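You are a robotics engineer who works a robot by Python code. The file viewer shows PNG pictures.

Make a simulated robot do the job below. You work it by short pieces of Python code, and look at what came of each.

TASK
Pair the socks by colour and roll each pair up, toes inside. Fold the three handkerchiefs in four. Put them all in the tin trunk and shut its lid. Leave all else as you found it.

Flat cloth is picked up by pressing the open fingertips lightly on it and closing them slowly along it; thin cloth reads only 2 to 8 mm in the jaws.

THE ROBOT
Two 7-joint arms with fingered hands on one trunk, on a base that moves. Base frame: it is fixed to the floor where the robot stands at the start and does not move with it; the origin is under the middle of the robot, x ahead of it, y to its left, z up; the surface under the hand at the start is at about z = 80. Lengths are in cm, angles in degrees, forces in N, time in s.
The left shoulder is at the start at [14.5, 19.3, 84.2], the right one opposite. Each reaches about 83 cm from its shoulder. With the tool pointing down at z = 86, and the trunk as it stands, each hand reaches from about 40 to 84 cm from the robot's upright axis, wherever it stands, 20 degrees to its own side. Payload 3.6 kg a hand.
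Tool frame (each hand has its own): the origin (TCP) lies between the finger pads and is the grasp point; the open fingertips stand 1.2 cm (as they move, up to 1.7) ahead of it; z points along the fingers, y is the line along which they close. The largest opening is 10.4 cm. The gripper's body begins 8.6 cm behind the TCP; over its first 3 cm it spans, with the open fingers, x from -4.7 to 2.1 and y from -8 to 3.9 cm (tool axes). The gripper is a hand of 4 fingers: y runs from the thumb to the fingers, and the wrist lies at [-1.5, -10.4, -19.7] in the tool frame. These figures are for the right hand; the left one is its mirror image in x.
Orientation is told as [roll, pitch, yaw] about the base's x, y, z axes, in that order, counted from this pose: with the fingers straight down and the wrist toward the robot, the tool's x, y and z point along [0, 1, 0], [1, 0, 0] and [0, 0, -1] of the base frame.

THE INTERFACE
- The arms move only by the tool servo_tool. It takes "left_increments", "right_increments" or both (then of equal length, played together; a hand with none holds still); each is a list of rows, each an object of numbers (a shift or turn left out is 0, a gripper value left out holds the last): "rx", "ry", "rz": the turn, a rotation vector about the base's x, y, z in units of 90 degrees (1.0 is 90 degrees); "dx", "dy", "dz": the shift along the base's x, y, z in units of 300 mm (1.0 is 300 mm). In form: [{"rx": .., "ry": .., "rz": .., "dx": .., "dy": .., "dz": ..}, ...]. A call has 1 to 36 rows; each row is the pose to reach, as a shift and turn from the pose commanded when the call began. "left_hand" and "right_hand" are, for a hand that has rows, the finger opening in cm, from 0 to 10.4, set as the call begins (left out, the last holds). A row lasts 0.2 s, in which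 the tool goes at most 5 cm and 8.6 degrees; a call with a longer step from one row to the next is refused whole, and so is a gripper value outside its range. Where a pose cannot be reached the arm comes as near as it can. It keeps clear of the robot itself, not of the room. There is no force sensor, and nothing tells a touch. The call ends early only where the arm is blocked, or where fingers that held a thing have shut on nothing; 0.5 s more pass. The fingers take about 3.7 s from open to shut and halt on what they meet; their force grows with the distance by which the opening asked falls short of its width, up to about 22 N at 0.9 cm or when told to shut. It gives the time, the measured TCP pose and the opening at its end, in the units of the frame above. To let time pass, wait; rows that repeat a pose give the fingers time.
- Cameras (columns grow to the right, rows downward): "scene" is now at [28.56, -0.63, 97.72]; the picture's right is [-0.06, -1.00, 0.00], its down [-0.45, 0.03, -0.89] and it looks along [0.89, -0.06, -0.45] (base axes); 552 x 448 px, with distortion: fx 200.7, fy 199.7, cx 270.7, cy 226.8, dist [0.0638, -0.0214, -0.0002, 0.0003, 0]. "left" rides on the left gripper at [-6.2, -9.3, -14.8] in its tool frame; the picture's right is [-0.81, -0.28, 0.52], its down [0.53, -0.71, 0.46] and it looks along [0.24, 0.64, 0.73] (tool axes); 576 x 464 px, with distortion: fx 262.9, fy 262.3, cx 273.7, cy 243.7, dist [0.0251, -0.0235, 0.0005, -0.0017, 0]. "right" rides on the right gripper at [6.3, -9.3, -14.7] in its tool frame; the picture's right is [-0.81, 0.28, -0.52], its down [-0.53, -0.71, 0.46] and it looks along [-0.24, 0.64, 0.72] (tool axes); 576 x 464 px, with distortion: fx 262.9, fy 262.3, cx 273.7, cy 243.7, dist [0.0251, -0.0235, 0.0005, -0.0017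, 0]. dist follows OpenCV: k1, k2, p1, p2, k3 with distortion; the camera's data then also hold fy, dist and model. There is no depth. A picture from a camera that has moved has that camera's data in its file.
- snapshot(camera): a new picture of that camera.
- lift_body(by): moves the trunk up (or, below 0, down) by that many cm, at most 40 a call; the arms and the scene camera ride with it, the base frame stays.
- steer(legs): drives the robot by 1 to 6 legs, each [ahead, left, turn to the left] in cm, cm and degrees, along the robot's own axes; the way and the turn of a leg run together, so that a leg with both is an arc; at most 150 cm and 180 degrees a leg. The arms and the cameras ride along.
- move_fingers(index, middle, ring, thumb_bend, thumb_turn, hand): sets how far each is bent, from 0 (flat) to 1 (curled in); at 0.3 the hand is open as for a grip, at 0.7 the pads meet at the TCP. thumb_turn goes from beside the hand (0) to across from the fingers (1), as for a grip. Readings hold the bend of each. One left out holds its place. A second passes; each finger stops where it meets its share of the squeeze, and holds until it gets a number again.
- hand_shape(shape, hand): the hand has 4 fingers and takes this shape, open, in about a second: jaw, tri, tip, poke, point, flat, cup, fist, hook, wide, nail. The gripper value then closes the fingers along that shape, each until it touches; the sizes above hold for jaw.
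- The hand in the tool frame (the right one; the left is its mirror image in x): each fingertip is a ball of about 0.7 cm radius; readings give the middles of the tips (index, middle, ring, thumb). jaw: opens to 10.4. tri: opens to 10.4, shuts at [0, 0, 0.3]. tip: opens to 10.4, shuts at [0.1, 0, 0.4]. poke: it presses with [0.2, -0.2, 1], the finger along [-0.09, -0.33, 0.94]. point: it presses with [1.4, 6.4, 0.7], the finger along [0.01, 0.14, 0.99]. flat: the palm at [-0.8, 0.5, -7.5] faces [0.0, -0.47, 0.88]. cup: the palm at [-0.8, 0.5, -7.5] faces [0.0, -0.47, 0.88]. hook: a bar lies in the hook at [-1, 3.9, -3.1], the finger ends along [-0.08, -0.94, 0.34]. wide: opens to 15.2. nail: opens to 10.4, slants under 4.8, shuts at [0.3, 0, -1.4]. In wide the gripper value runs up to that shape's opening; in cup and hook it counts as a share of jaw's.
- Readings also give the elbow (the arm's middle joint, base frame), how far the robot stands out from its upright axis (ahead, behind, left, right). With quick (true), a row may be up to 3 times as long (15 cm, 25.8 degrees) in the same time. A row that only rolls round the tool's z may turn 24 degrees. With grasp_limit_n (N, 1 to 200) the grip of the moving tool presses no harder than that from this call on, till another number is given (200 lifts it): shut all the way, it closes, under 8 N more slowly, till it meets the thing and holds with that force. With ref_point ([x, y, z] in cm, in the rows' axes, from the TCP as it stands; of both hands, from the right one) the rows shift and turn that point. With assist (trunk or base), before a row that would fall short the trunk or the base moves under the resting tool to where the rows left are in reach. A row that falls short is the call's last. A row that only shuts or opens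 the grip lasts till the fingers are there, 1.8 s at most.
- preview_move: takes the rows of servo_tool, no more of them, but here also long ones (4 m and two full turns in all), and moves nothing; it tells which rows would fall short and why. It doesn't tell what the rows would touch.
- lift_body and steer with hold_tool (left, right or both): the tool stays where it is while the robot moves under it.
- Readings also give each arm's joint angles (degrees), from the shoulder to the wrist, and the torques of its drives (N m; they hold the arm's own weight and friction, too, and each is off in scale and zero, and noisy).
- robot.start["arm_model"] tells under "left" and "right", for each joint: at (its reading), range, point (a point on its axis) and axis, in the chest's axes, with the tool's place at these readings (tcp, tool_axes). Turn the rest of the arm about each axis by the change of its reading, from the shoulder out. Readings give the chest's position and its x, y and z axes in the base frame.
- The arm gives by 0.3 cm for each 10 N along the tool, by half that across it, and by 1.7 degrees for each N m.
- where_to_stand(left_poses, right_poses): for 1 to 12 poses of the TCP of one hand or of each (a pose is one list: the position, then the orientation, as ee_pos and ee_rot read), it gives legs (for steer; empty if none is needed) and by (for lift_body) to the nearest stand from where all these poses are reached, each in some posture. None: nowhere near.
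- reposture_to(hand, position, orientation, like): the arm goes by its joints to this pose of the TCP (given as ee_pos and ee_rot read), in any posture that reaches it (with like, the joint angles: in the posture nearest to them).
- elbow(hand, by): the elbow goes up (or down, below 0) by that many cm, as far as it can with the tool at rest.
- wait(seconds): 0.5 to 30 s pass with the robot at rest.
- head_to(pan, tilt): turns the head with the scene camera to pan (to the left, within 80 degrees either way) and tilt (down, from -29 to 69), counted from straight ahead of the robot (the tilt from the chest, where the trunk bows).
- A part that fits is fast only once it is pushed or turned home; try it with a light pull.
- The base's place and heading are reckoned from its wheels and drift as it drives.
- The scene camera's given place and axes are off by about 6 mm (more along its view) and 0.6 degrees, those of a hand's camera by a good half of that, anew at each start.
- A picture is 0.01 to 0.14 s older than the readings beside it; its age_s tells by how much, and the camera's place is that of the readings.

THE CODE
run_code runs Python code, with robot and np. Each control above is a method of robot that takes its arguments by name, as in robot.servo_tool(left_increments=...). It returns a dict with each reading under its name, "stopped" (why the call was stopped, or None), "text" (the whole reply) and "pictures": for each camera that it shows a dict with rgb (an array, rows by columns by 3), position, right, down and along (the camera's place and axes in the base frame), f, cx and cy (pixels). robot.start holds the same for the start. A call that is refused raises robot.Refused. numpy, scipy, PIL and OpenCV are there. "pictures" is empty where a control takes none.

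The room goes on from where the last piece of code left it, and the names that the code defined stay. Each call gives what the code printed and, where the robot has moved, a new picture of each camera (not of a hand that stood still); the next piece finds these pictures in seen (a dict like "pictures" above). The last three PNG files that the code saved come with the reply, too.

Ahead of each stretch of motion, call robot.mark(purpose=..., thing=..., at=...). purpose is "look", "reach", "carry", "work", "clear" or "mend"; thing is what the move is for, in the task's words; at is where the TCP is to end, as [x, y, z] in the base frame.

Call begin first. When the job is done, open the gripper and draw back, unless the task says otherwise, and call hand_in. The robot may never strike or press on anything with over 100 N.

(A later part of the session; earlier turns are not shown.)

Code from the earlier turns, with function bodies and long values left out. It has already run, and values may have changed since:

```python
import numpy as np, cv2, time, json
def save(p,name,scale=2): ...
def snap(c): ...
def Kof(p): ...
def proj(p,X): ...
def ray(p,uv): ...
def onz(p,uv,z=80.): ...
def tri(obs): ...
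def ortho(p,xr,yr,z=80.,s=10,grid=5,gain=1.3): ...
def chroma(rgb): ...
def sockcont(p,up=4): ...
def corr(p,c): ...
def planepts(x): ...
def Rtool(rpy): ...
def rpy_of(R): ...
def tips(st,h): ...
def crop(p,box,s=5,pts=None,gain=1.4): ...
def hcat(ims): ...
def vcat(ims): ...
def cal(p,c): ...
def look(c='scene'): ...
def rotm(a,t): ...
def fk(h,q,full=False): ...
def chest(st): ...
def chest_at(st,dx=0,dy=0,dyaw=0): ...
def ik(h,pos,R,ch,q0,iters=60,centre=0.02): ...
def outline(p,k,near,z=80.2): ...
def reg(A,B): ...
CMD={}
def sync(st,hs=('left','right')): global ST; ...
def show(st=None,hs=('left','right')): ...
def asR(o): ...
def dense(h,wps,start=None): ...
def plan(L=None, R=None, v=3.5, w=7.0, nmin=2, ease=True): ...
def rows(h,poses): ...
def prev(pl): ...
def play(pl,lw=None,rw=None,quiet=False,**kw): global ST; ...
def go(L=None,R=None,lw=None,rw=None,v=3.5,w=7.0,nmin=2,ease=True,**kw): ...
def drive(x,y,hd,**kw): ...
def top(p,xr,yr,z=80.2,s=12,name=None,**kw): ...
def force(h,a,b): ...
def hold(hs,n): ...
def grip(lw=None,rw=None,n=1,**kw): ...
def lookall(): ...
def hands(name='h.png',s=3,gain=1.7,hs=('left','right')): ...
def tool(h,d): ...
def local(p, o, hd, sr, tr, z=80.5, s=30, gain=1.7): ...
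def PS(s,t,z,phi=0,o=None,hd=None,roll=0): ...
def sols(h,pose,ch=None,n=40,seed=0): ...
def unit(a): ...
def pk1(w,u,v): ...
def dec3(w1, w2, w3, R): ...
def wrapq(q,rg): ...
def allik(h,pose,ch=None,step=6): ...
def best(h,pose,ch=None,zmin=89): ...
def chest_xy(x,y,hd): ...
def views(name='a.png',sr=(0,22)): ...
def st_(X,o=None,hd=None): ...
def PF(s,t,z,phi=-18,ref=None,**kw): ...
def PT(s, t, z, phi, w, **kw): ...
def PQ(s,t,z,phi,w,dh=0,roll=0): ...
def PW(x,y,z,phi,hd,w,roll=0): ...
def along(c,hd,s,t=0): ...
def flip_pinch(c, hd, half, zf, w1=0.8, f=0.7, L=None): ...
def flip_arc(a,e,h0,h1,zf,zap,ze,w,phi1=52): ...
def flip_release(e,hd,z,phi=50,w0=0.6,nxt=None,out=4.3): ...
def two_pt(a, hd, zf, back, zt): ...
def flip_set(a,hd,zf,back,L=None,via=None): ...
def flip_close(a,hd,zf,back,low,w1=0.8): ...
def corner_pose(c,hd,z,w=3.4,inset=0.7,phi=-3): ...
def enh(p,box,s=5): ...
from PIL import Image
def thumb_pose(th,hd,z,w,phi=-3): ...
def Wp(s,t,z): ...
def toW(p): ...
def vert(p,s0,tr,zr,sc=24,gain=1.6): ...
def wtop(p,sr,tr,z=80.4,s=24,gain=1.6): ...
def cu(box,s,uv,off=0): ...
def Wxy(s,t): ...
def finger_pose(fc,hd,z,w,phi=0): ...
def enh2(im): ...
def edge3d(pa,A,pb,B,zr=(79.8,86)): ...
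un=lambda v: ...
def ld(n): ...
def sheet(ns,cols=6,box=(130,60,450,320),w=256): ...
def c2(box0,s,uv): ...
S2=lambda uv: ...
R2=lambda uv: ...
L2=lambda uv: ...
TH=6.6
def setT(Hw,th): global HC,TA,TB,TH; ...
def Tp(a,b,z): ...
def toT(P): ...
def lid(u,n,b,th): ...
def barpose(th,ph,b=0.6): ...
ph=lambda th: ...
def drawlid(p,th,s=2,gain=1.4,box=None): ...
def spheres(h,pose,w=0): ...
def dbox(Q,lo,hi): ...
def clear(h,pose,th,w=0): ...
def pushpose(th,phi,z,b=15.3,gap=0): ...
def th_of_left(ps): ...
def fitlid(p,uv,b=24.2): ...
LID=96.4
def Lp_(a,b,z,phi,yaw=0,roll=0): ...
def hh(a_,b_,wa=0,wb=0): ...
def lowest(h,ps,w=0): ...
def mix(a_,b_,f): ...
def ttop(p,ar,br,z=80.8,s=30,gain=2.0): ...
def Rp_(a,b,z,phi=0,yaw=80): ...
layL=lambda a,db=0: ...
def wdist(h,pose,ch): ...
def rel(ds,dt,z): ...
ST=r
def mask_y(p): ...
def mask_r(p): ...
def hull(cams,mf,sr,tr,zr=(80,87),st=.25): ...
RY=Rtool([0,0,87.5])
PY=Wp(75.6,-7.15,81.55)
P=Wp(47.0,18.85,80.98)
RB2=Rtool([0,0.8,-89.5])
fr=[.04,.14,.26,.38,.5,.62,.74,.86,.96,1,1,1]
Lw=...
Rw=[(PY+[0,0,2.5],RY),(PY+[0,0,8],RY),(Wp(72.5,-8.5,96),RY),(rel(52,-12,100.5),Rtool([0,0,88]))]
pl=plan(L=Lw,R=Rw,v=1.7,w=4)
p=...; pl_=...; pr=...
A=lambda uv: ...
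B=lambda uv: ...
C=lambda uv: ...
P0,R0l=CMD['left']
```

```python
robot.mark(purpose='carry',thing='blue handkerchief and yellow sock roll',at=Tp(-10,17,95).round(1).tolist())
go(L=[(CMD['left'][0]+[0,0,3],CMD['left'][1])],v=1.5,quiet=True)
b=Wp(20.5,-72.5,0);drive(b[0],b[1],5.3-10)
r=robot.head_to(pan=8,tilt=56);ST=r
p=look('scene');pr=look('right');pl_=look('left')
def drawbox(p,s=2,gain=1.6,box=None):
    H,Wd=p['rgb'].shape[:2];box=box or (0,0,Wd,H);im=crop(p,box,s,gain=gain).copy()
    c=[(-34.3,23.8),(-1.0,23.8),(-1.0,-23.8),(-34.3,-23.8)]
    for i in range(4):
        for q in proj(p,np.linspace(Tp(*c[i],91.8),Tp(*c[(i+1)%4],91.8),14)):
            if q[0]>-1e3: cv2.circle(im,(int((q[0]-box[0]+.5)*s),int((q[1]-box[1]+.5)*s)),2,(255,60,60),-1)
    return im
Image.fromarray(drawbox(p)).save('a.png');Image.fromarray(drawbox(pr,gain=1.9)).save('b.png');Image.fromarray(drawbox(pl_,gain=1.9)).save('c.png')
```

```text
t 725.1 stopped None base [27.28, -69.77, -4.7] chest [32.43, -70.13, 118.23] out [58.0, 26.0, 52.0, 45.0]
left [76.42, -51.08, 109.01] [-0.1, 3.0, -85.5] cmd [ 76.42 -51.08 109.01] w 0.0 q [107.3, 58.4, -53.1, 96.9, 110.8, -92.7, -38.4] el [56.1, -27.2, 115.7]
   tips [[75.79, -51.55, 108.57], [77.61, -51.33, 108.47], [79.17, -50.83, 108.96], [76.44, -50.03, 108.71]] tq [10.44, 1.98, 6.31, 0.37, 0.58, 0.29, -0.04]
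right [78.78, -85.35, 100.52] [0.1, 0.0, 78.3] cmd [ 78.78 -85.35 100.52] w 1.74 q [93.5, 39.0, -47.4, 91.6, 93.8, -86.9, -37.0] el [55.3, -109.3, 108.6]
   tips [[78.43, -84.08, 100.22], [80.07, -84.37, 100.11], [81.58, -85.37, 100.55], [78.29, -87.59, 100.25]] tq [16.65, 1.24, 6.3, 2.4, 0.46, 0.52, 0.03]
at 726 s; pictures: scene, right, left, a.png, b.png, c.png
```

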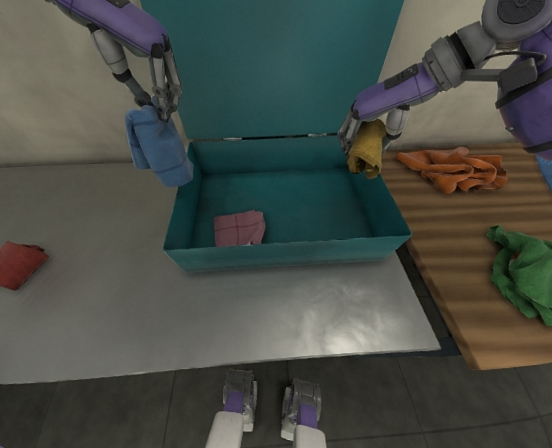

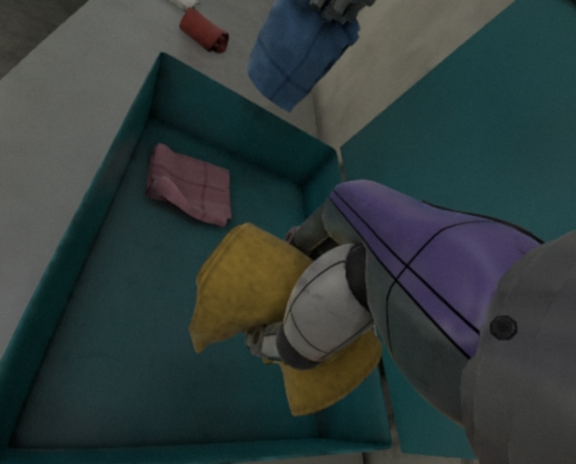

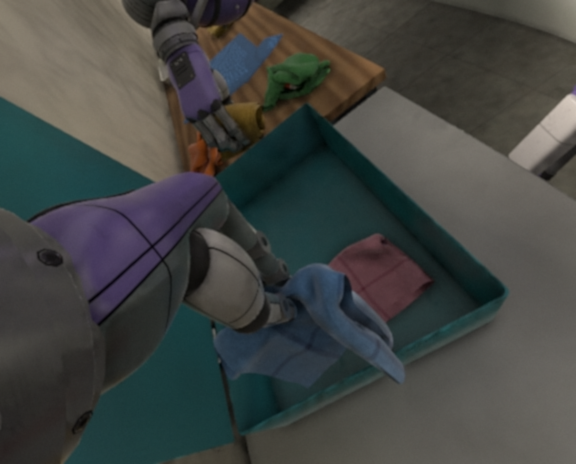

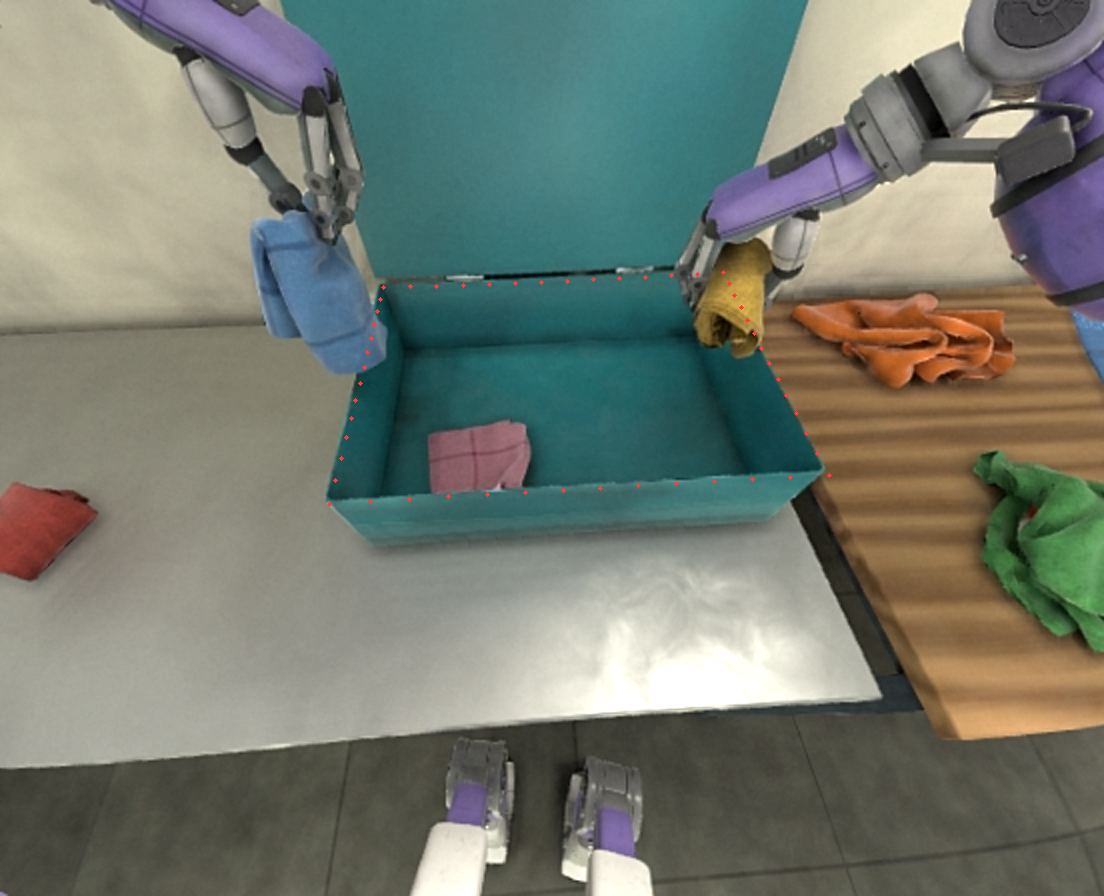

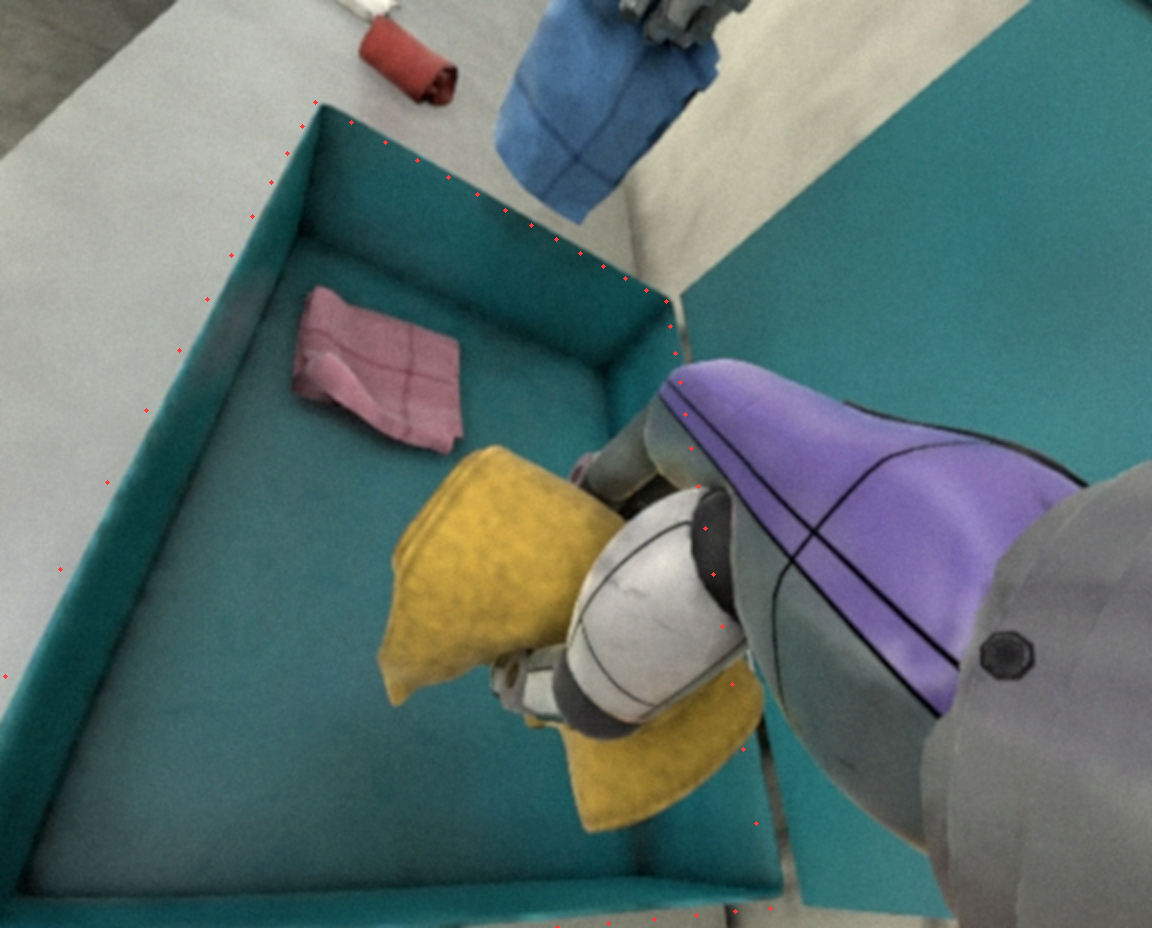

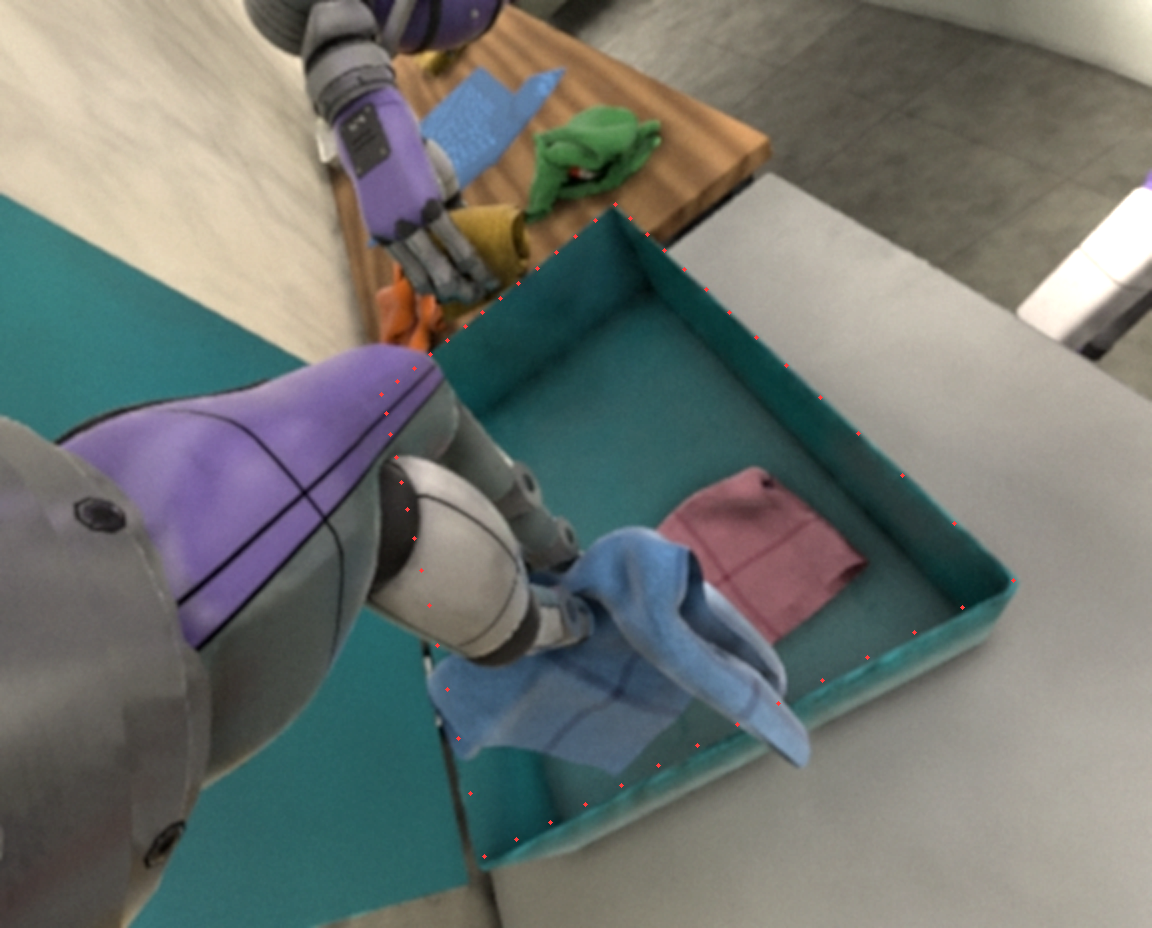

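```python
CORN=dict(FL=(-34.3,23.8),BL=(-1.0,23.8),BR=(-1.0,-23.8),FR=(-34.3,-23.8))
def refit(obs):
    Am=np.array([CORN[k] for k,c,uv in obs]);Bm=np.array([onz(c,[cu((0,0),2,uv)],91.8)[0][:2] for k,c,uv in obs])
    a0,b0=Am.mean(0),Bm.mean(0);Hm=(Am-a0).T@(Bm-b0);ang=np.arctan2(Hm[0,1]-Hm[1,0],Hm[0,0]+Hm[1,1])
    Rm=np.array([[np.cos(ang),-np.sin(ang)],[np.sin(ang),np.cos(ang)]]);o=b0-Rm@a0
    w=toW(np.array([o[0],o[1],91.8]));setT(w,np.degrees(ang));print('hinge W',w.round(2),'angle',round(TH,2),'res',np.linalg.norm(Am@Rm.T+o-Bm,axis=1).round(1))
refit([('FL',p,(327,499)),('FR',p,(823,469)),('BL',p,(377,284)),('FL',pr,(323,103)),('BL',pr,(672,300)),('BR',pr,(782,889)),('FL',pl_,(1016,583)),('FR',pl_,(615,208)),('BL',pl_,(482,869))])
print(toT(CMD['left'][0]),toT(CMD['right'][0]))
Image.fromarray(ttop(pr,(-38,2),(-10,26),s=20)).save('a.png')
for q in [Rp_(-10,-14,82,0,88),Rp_(-12,-14,82,0,85),Rp_(-26,-14,82,0,88),Rp_(-10,-14,98,0,88),Rp_(-10,-17,82,0,0),Rp_(-10,-17,82,-8,0)]:
    o=best('right',q);print(toT(q[0]).round(1),clear('right',q,LID,9.5),round(wdist('right',q,chest(ST)),1),None if o is None else (o[0].round(),round(o[2])))
```

```text
hinge W [ 90.87 -77.12  91.8 ] angle 7.01 res [0.1 0.2 0.4 0.1 0.5 0.3 0.5 0.5 0.2]
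[-18.91306467  19.77048527 109.01      ] [-20.75415477 -14.53130604 100.52      ]
[-10. -14.  82.] {'lid': 4.7, 'i': 14, 'box': 2.1, 'j': 19, 'wall': 10.4} 61.3 None
[-12. -14.  82.] {'lid': 7.2, 'i': 14, 'box': 2.1, 'j': 19, 'wall': 12.9} 58.9 (array([100.,  17., -82.,  36., 116., -73., -88.]), 40)
[-26. -14.  82.] {'lid': 20.6, 'i': 14, 'box': 2.1, 'j': 19, 'wall': 26.4} 46.4 (array([ 91.,  46., -79.,  91., 105., -63., -66.]), 52)
[-10. -14.  98.] {'lid': 6.5, 'i': 14, 'box': 6.2, 'j': 16, 'wall': 10.4} 59.3 (array([119.,  15., -94.,  32., 131., -85., -84.]), 30)
[-10. -17.  82.] {'lid': 6.6, 'i': 7, 'box': 1.9, 'j': 11, 'wall': 10.5} 49.4 (array([ 97.,  34., -86.,  81.,  47., -52.,  48.]), 57)
[-10. -17.  82.] {'lid': 7.6, 'i': 7, 'box': 1.9, 'j': 11, 'wall': 10.8} 47.5 (array([ 95.,  37., -87.,  87.,  34., -47.,  59.]), 60)
at 726 s; pictures: a.png
```

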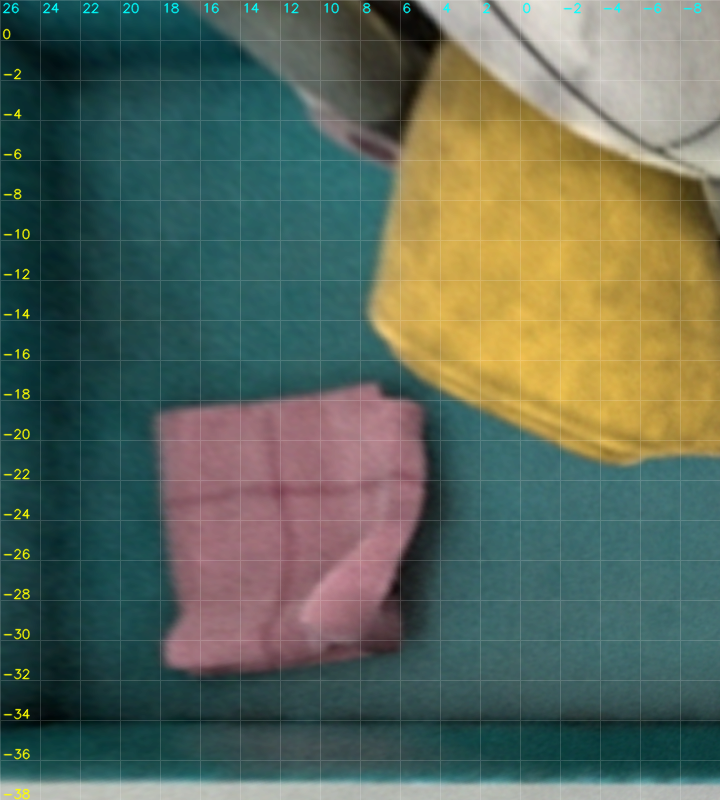

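```python
Rw=[Rp_(-15,-14.3,95,0,78),Rp_(-12.3,-14.3,88,0,80),Rp_(-12.3,-14.3,82.15,0,80)]
Lw=[Lp_(-13,16.3,106,4,-91),Lp_(-10,15.6,101.5,6,-90),Lp_(-9.7,15.6,96.5,9,-90)]
pl=plan(L=Lw,R=Rw,v=1.6,w=4)
print([clear('right',q,LID,2)['box'] for q in pl['right']],clear('right',Rw[-1],LID,9.5),[clear('left',q,LID)['lid'] for q in pl['left']])
if prev(pl):
    robot.mark(purpose='carry',thing='yellow sock roll',at=Rw[-1][0].round(1).tolist())
    play(pl)
    p=look('scene');pr=look('right');pl_=look('left')
    Image.fromarray(crop(p,(160,100,420,260),4,gain=1.8)).save('a.png')
    Image.fromarray(crop(pr,(100,0,450,440),2,gain=2.2)).save('b.png')
    Image.fromarray(crop(pl_,(150,60,460,464),2,gain=2.2)).save('c.png')
```

```text
[10.1, 9.7, 9.1, 8.5, 7.9, 7.3, 6.9, 6.3, 5.9, 5.6, 4.9, 4.1, 3.3, 2.9, 2.8, 2.7] {'lid': 7.8, 'i': 11, 'box': 1.9, 'j': 19, 'wall': 14.1} [14.1, 13.2, 11.8, 10.6, 9.4, 8.5, 7.7, 7.0, 6.5, 6.2, 6.2, 6.4, 6.2, 6.0, 5.9, 5.8]
16 rows: every row is in reach
left fingertips at the last pose, as now bent (base frame): [[85.4, -54.5, 95.9], [87.3, -54.2, 95.9], [88.7, -53.8, 96.4], [86.0, -53.0, 96.3]]
right fingertips at the last pose, as now bent (base frame): [[86.6, -82.9, 81.7], [88.3, -82.9, 81.7], [90.0, -83.6, 82.1], [87.0, -86.4, 81.8]]
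t 729.9 stopped None base [27.28, -69.77, -4.7] chest [32.43, -70.11, 118.28] out [67.0, 26.0, 46.0, 34.0]
left [86.07, -54.06, 96.49] [0.0, 8.9, -83.2] cmd [ 86.07 -54.09  96.5 ] w 0.0 q [101.8, 42.4, -61.9, 75.0, 95.3, -84.9, -49.3] el [61.4, -33.9, 111.9]
   tips [[85.46, -54.51, 96.01], [87.27, -54.2, 95.92], [88.81, -53.7, 96.45], [86.04, -52.98, 96.3]] tq [13.03, 1.82, 6.45, 1.18, 0.5, 0.17, 0.05]
right [87.17, -84.09, 82.2] [-0.4, -0.2, 86.8] cmd [ 87.14 -84.09  82.15] w 1.74 q [89.0, 18.1, -52.0, 45.1, 87.6, -78.7, -77.5] el [59.5, -99.2, 104.3]
   tips [[86.64, -82.89, 81.9], [88.31, -82.93, 81.8], [89.95, -83.69, 82.25], [87.01, -86.37, 81.92]] tq [18.1, -0.16, 3.67, 3.85, 0.43, 0.16, -0.02]
at 730 s; pictures: scene, right, left, a.png, b.png, c.png
```

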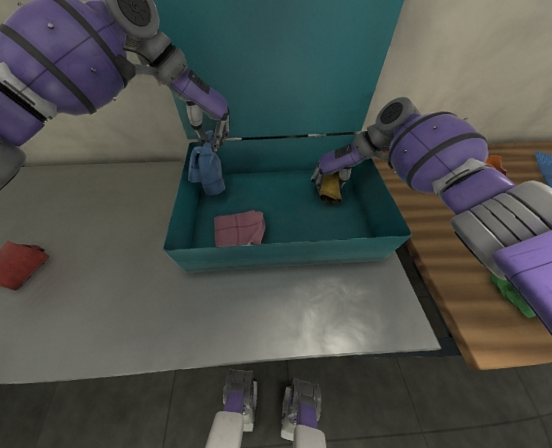

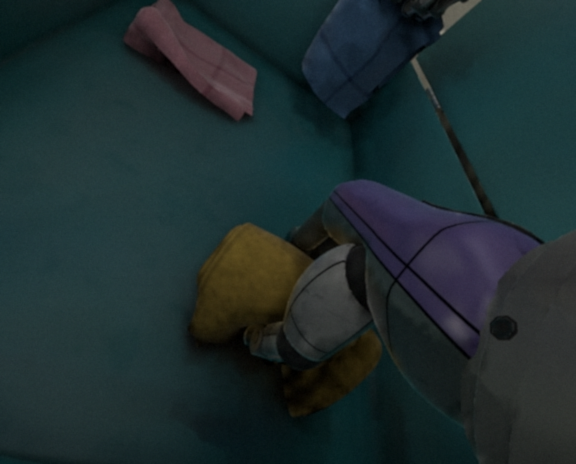

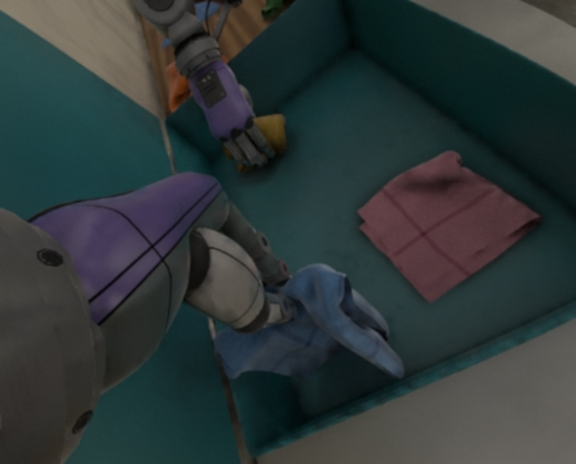

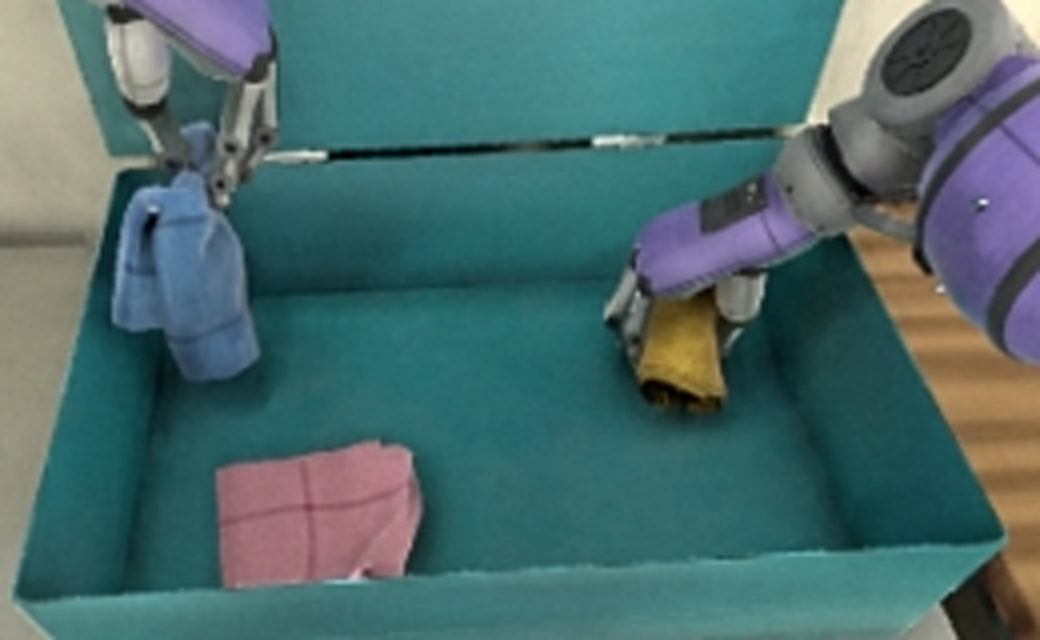

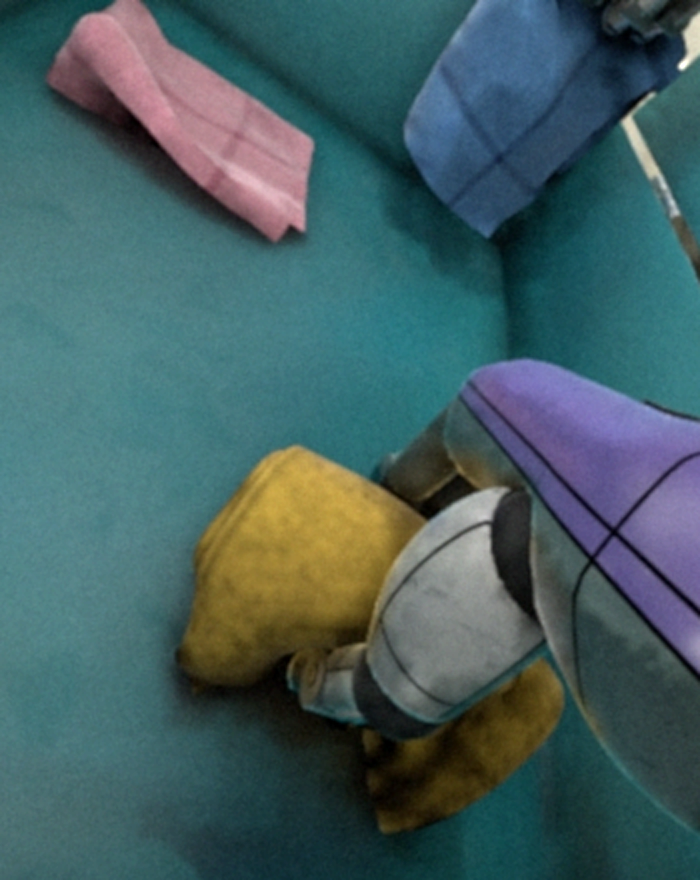

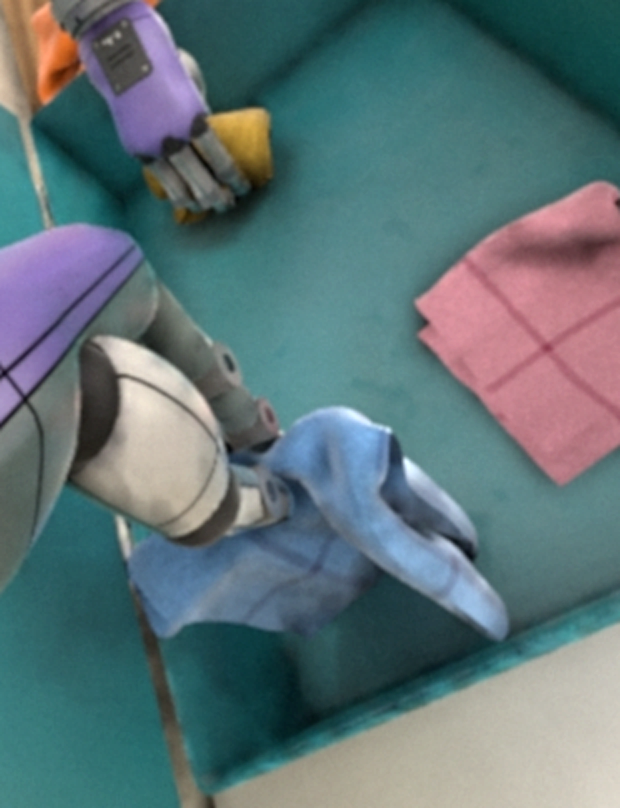

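```python
e=(Tp(-19,-19,101),Rtool([0,-6,TH+76]))
robot.mark(purpose='clear',thing='yellow sock roll',at=e[0].round(1).tolist())
play(plan(R=[Rp_(-12.3,-14.3,81.9,0,80)],nmin=13,ease=False),rw=9.3,grasp_limit_n=200,quiet=True)
print(ST['right_width'])
pl=plan(R=[Rp_(-12.4,-14.3,88,0,80),Rp_(-14,-15,95,-2,79),e],v=2.2)
print([clear('right',q,LID,9.5)['box'] for q in pl['right']])
play(pl)
p=look('scene');pr=look('right');pl_=look('left')
Image.fromarray(crop(p,(160,100,420,260),4,gain=1.8)).save('a.png')
Image.fromarray(crop(pr,(100,50,450,464),2,gain=2.2)).save('b.png')
Image.fromarray(crop(pl_,(200,70,330,200),6,gain=2.0)).save('c.png')
```

```text
9.37
[1.9, 2.0, 2.6, 2.6, 2.6, 2.8, 2.9, 3.6, 4.5, 5.5, 6.4, 7.1, 7.4]
t 736.8 stopped None base [27.28, -69.77, -4.7] chest [32.47, -70.11, 118.15] out [63.0, 26.0, 46.0, 45.0]
right [81.1, -89.59, 100.97] [-0.1, -5.7, 83.1] cmd [ 81.07 -89.57 101.  ] w 9.37 q [93.9, 39.3, -43.8, 79.0, 100.4, -90.4, -53.1] el [55.2, -109.5, 108.8]
   tips [[81.16, -84.14, 101.08], [82.92, -84.4, 101.18], [84.58, -84.59, 101.52], [80.45, -94.97, 100.09]] tq [17.47, 1.21, 5.55, 3.02, 0.65, 0.3, 0.07]
at 737 s; pictures: scene, right, a.png, b.png, c.png
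```

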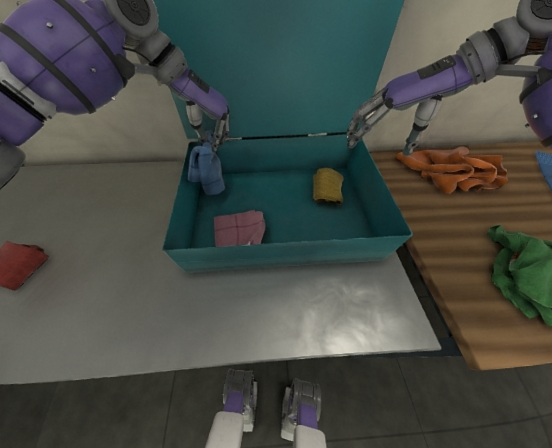

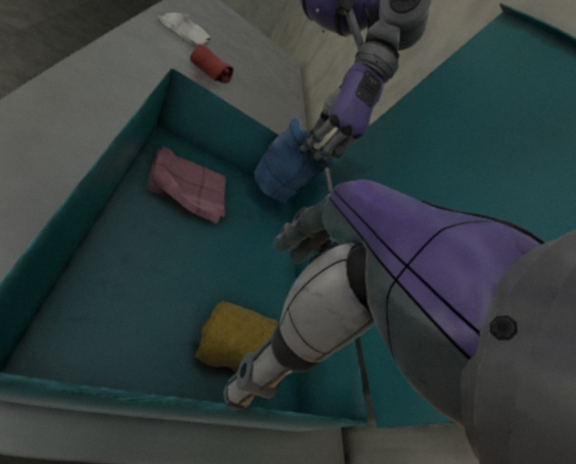

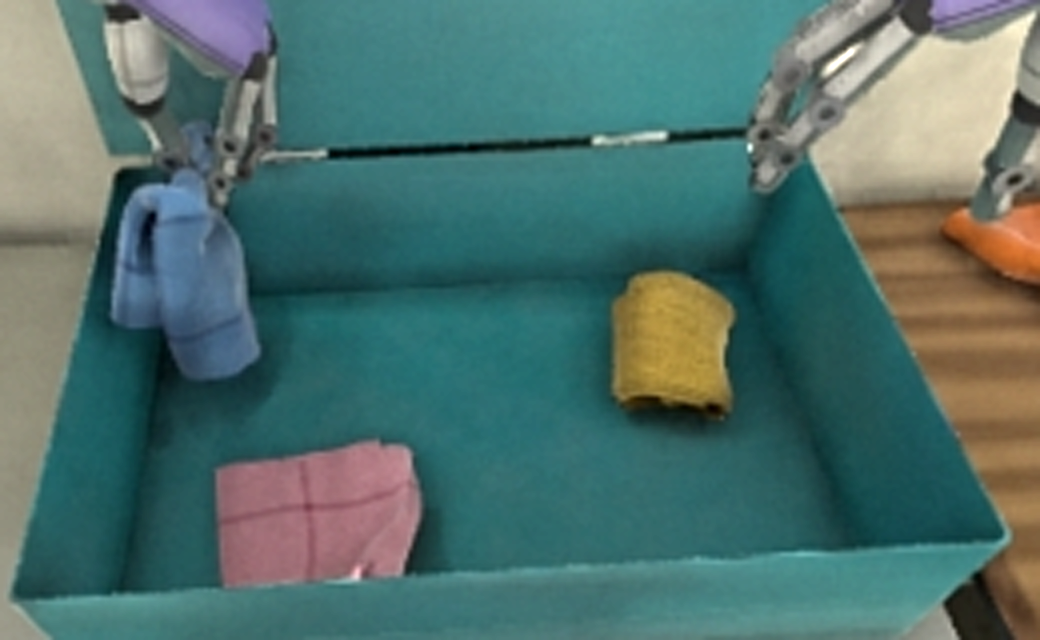

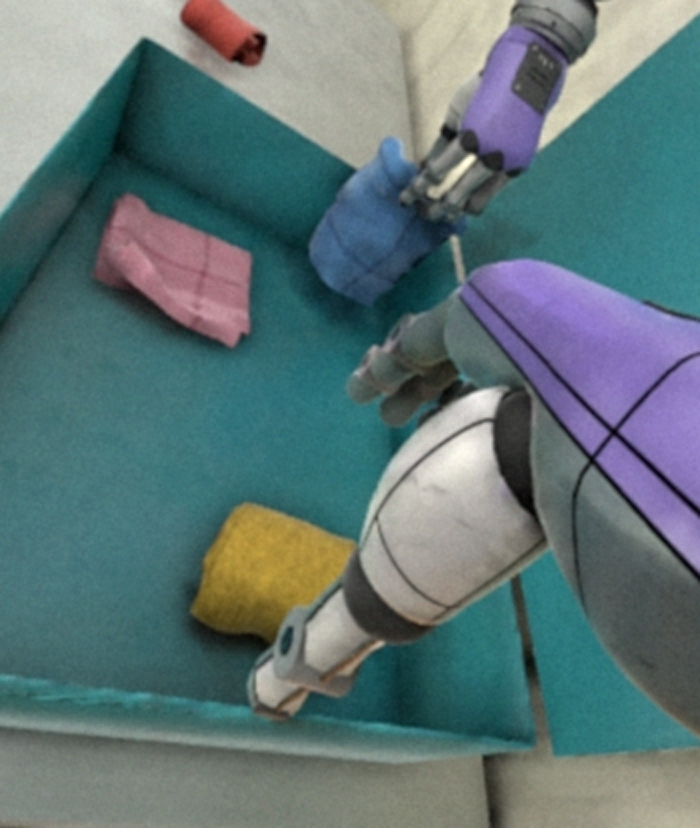

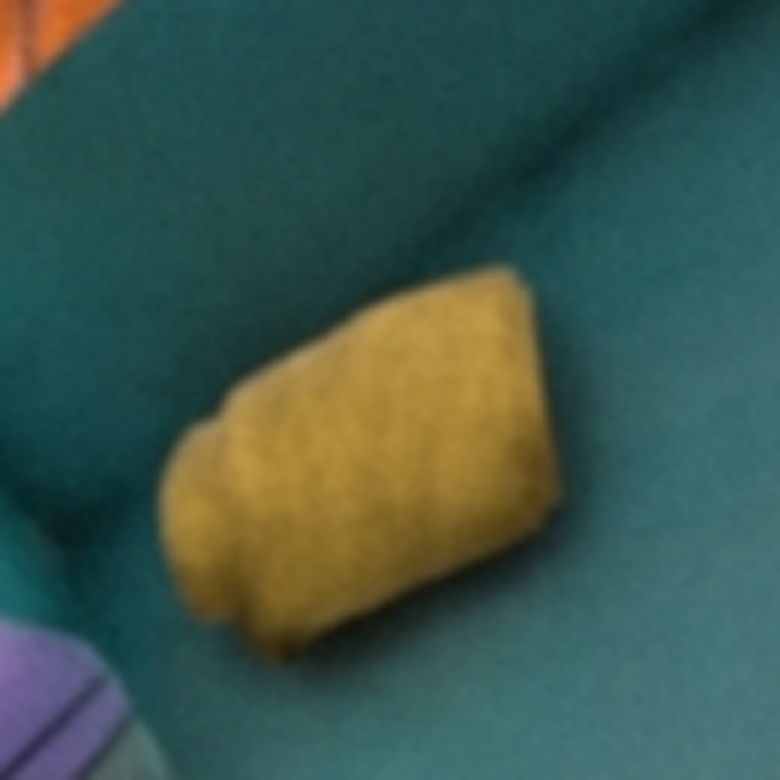

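```python
Lb=[Lp_(-9.6,15.7,94.2,14,-90),Lp_(-9.6,13.8,91.6,20,-90),Lp_(-9.6,11.8,88.6,28,-90)]
robot.mark(purpose='carry',thing='blue handkerchief',at=Tp(-9.6,10,83.1).round(1).tolist())
go(L=Lb,v=1.3,w=4.5)
p=look('scene');pr=look('right');pl_=look('left')
Image.fromarray(crop(p,(170,120,280,220),8,gain=1.9)).save('a.png')
Image.fromarray(crop(pr,(200,110,340,250),6,gain=2.4)).save('b.png')
Image.fromarray(crop(pl_,(170,190,440,464),4,gain=2.2)).save('c.png')
```

```text
t 739.1 stopped None base [27.28, -69.77, -4.7] chest [32.45, -70.11, 118.27] out [65.0, 26.0, 39.0, 45.0]
left [86.64, -57.81, 88.57] [0.3, 28.1, -83.0] cmd [ 86.64 -57.85  88.6 ] w 0.0 q [102.5, 28.8, -74.5, 67.7, 80.4, -85.4, -41.9] el [64.6, -40.8, 110.6]
   tips [[86.01, -58.08, 87.99], [87.81, -57.75, 87.94], [89.37, -57.43, 88.55], [86.61, -56.73, 88.75]] tq [14.48, 0.75, 6.22, 0.73, 0.14, -0.01, 0.03]
at 739 s; pictures: scene, left, a.png, b.png, c.png
```

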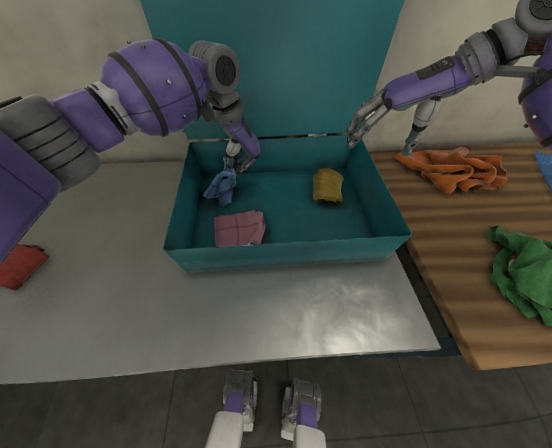

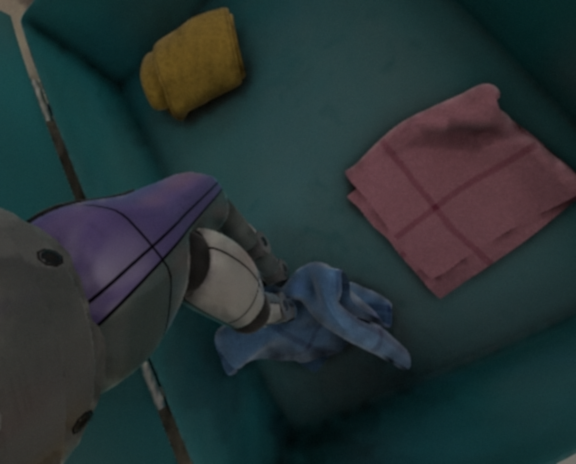

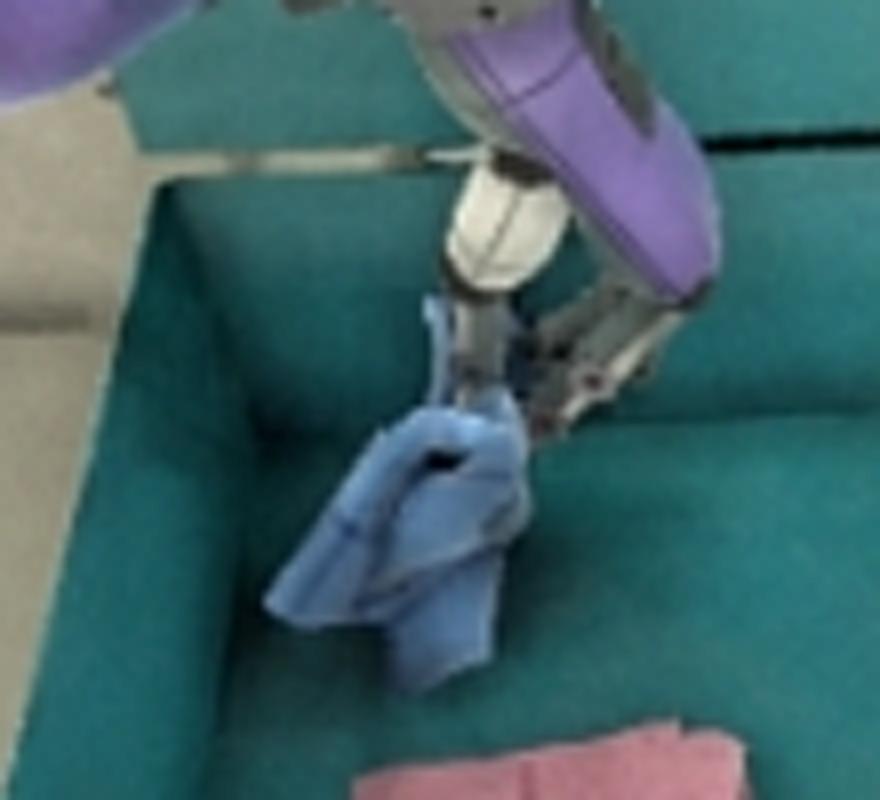

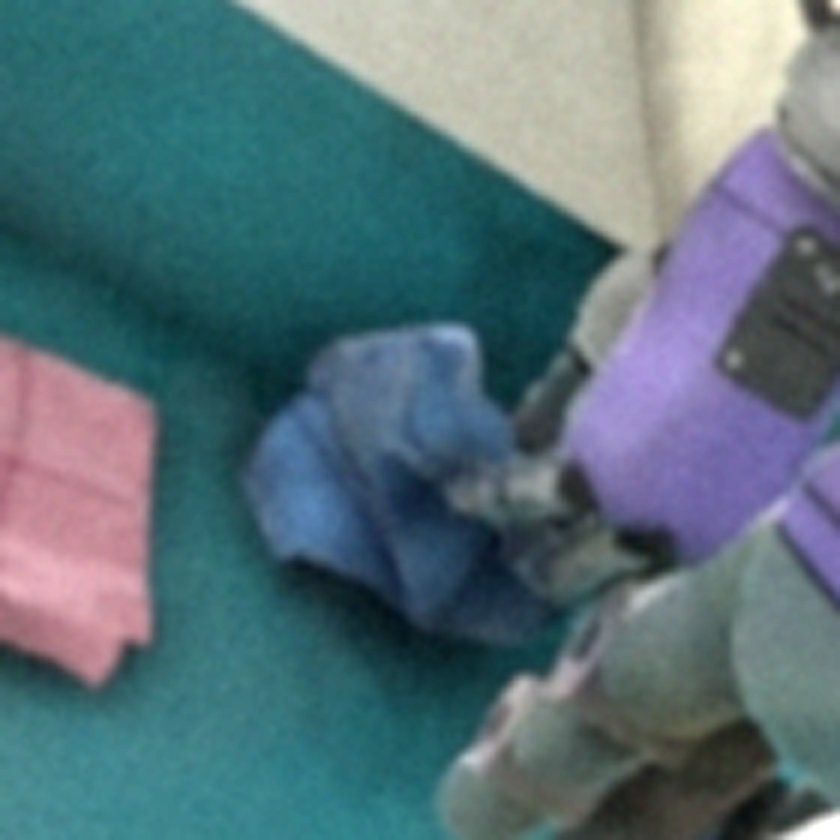

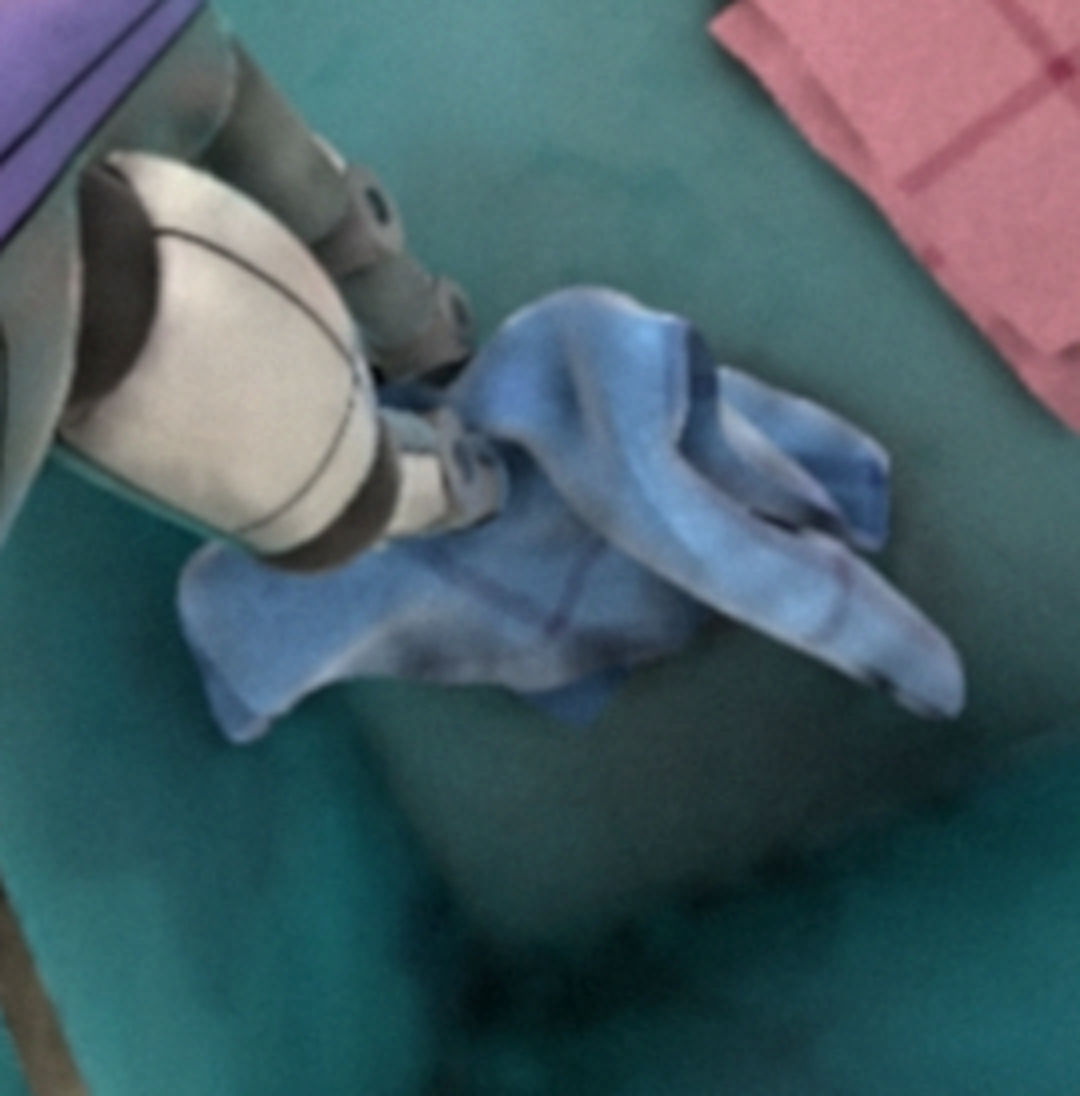

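```python
Lb=[Lp_(-9.6,9,88.4,32,-90),Lp_(-9.6,6.2,87.4,36,-90)]
go(L=Lb,v=1.1,w=4)
p=look('scene');pr=look('right');pl_=look('left')
Image.fromarray(crop(p,(180,120,290,220),8,gain=1.9)).save('a.png')
Image.fromarray(crop(pr,(200,130,340,270),6,gain=2.4)).save('b.png')
Image.fromarray(crop(pl_,(170,190,440,464),4,gain=2.2)).save('c.png')
```

```text
t 741.0 stopped None base [27.28, -69.77, -4.7] chest [32.45, -70.12, 118.27] out [66.0, 26.0, 31.0, 45.0]
left [87.31, -63.43, 87.36] [0.0, 36.0, -83.1] cmd [ 87.32 -63.41  87.4 ] w 0.0 q [104.4, 14.1, -78.4, 53.9, 75.4, -88.2, -39.8] el [66.3, -48.7, 110.8]
   tips [[86.67, -63.62, 86.76], [88.47, -63.28, 86.72], [90.04, -63.05, 87.34], [87.28, -62.39, 87.68]] tq [14.79, 0.62, 4.94, 0.87, -0.01, -0.1, 0.03]
at 741 s; pictures: scene, left, a.png, b.png, c.png
```

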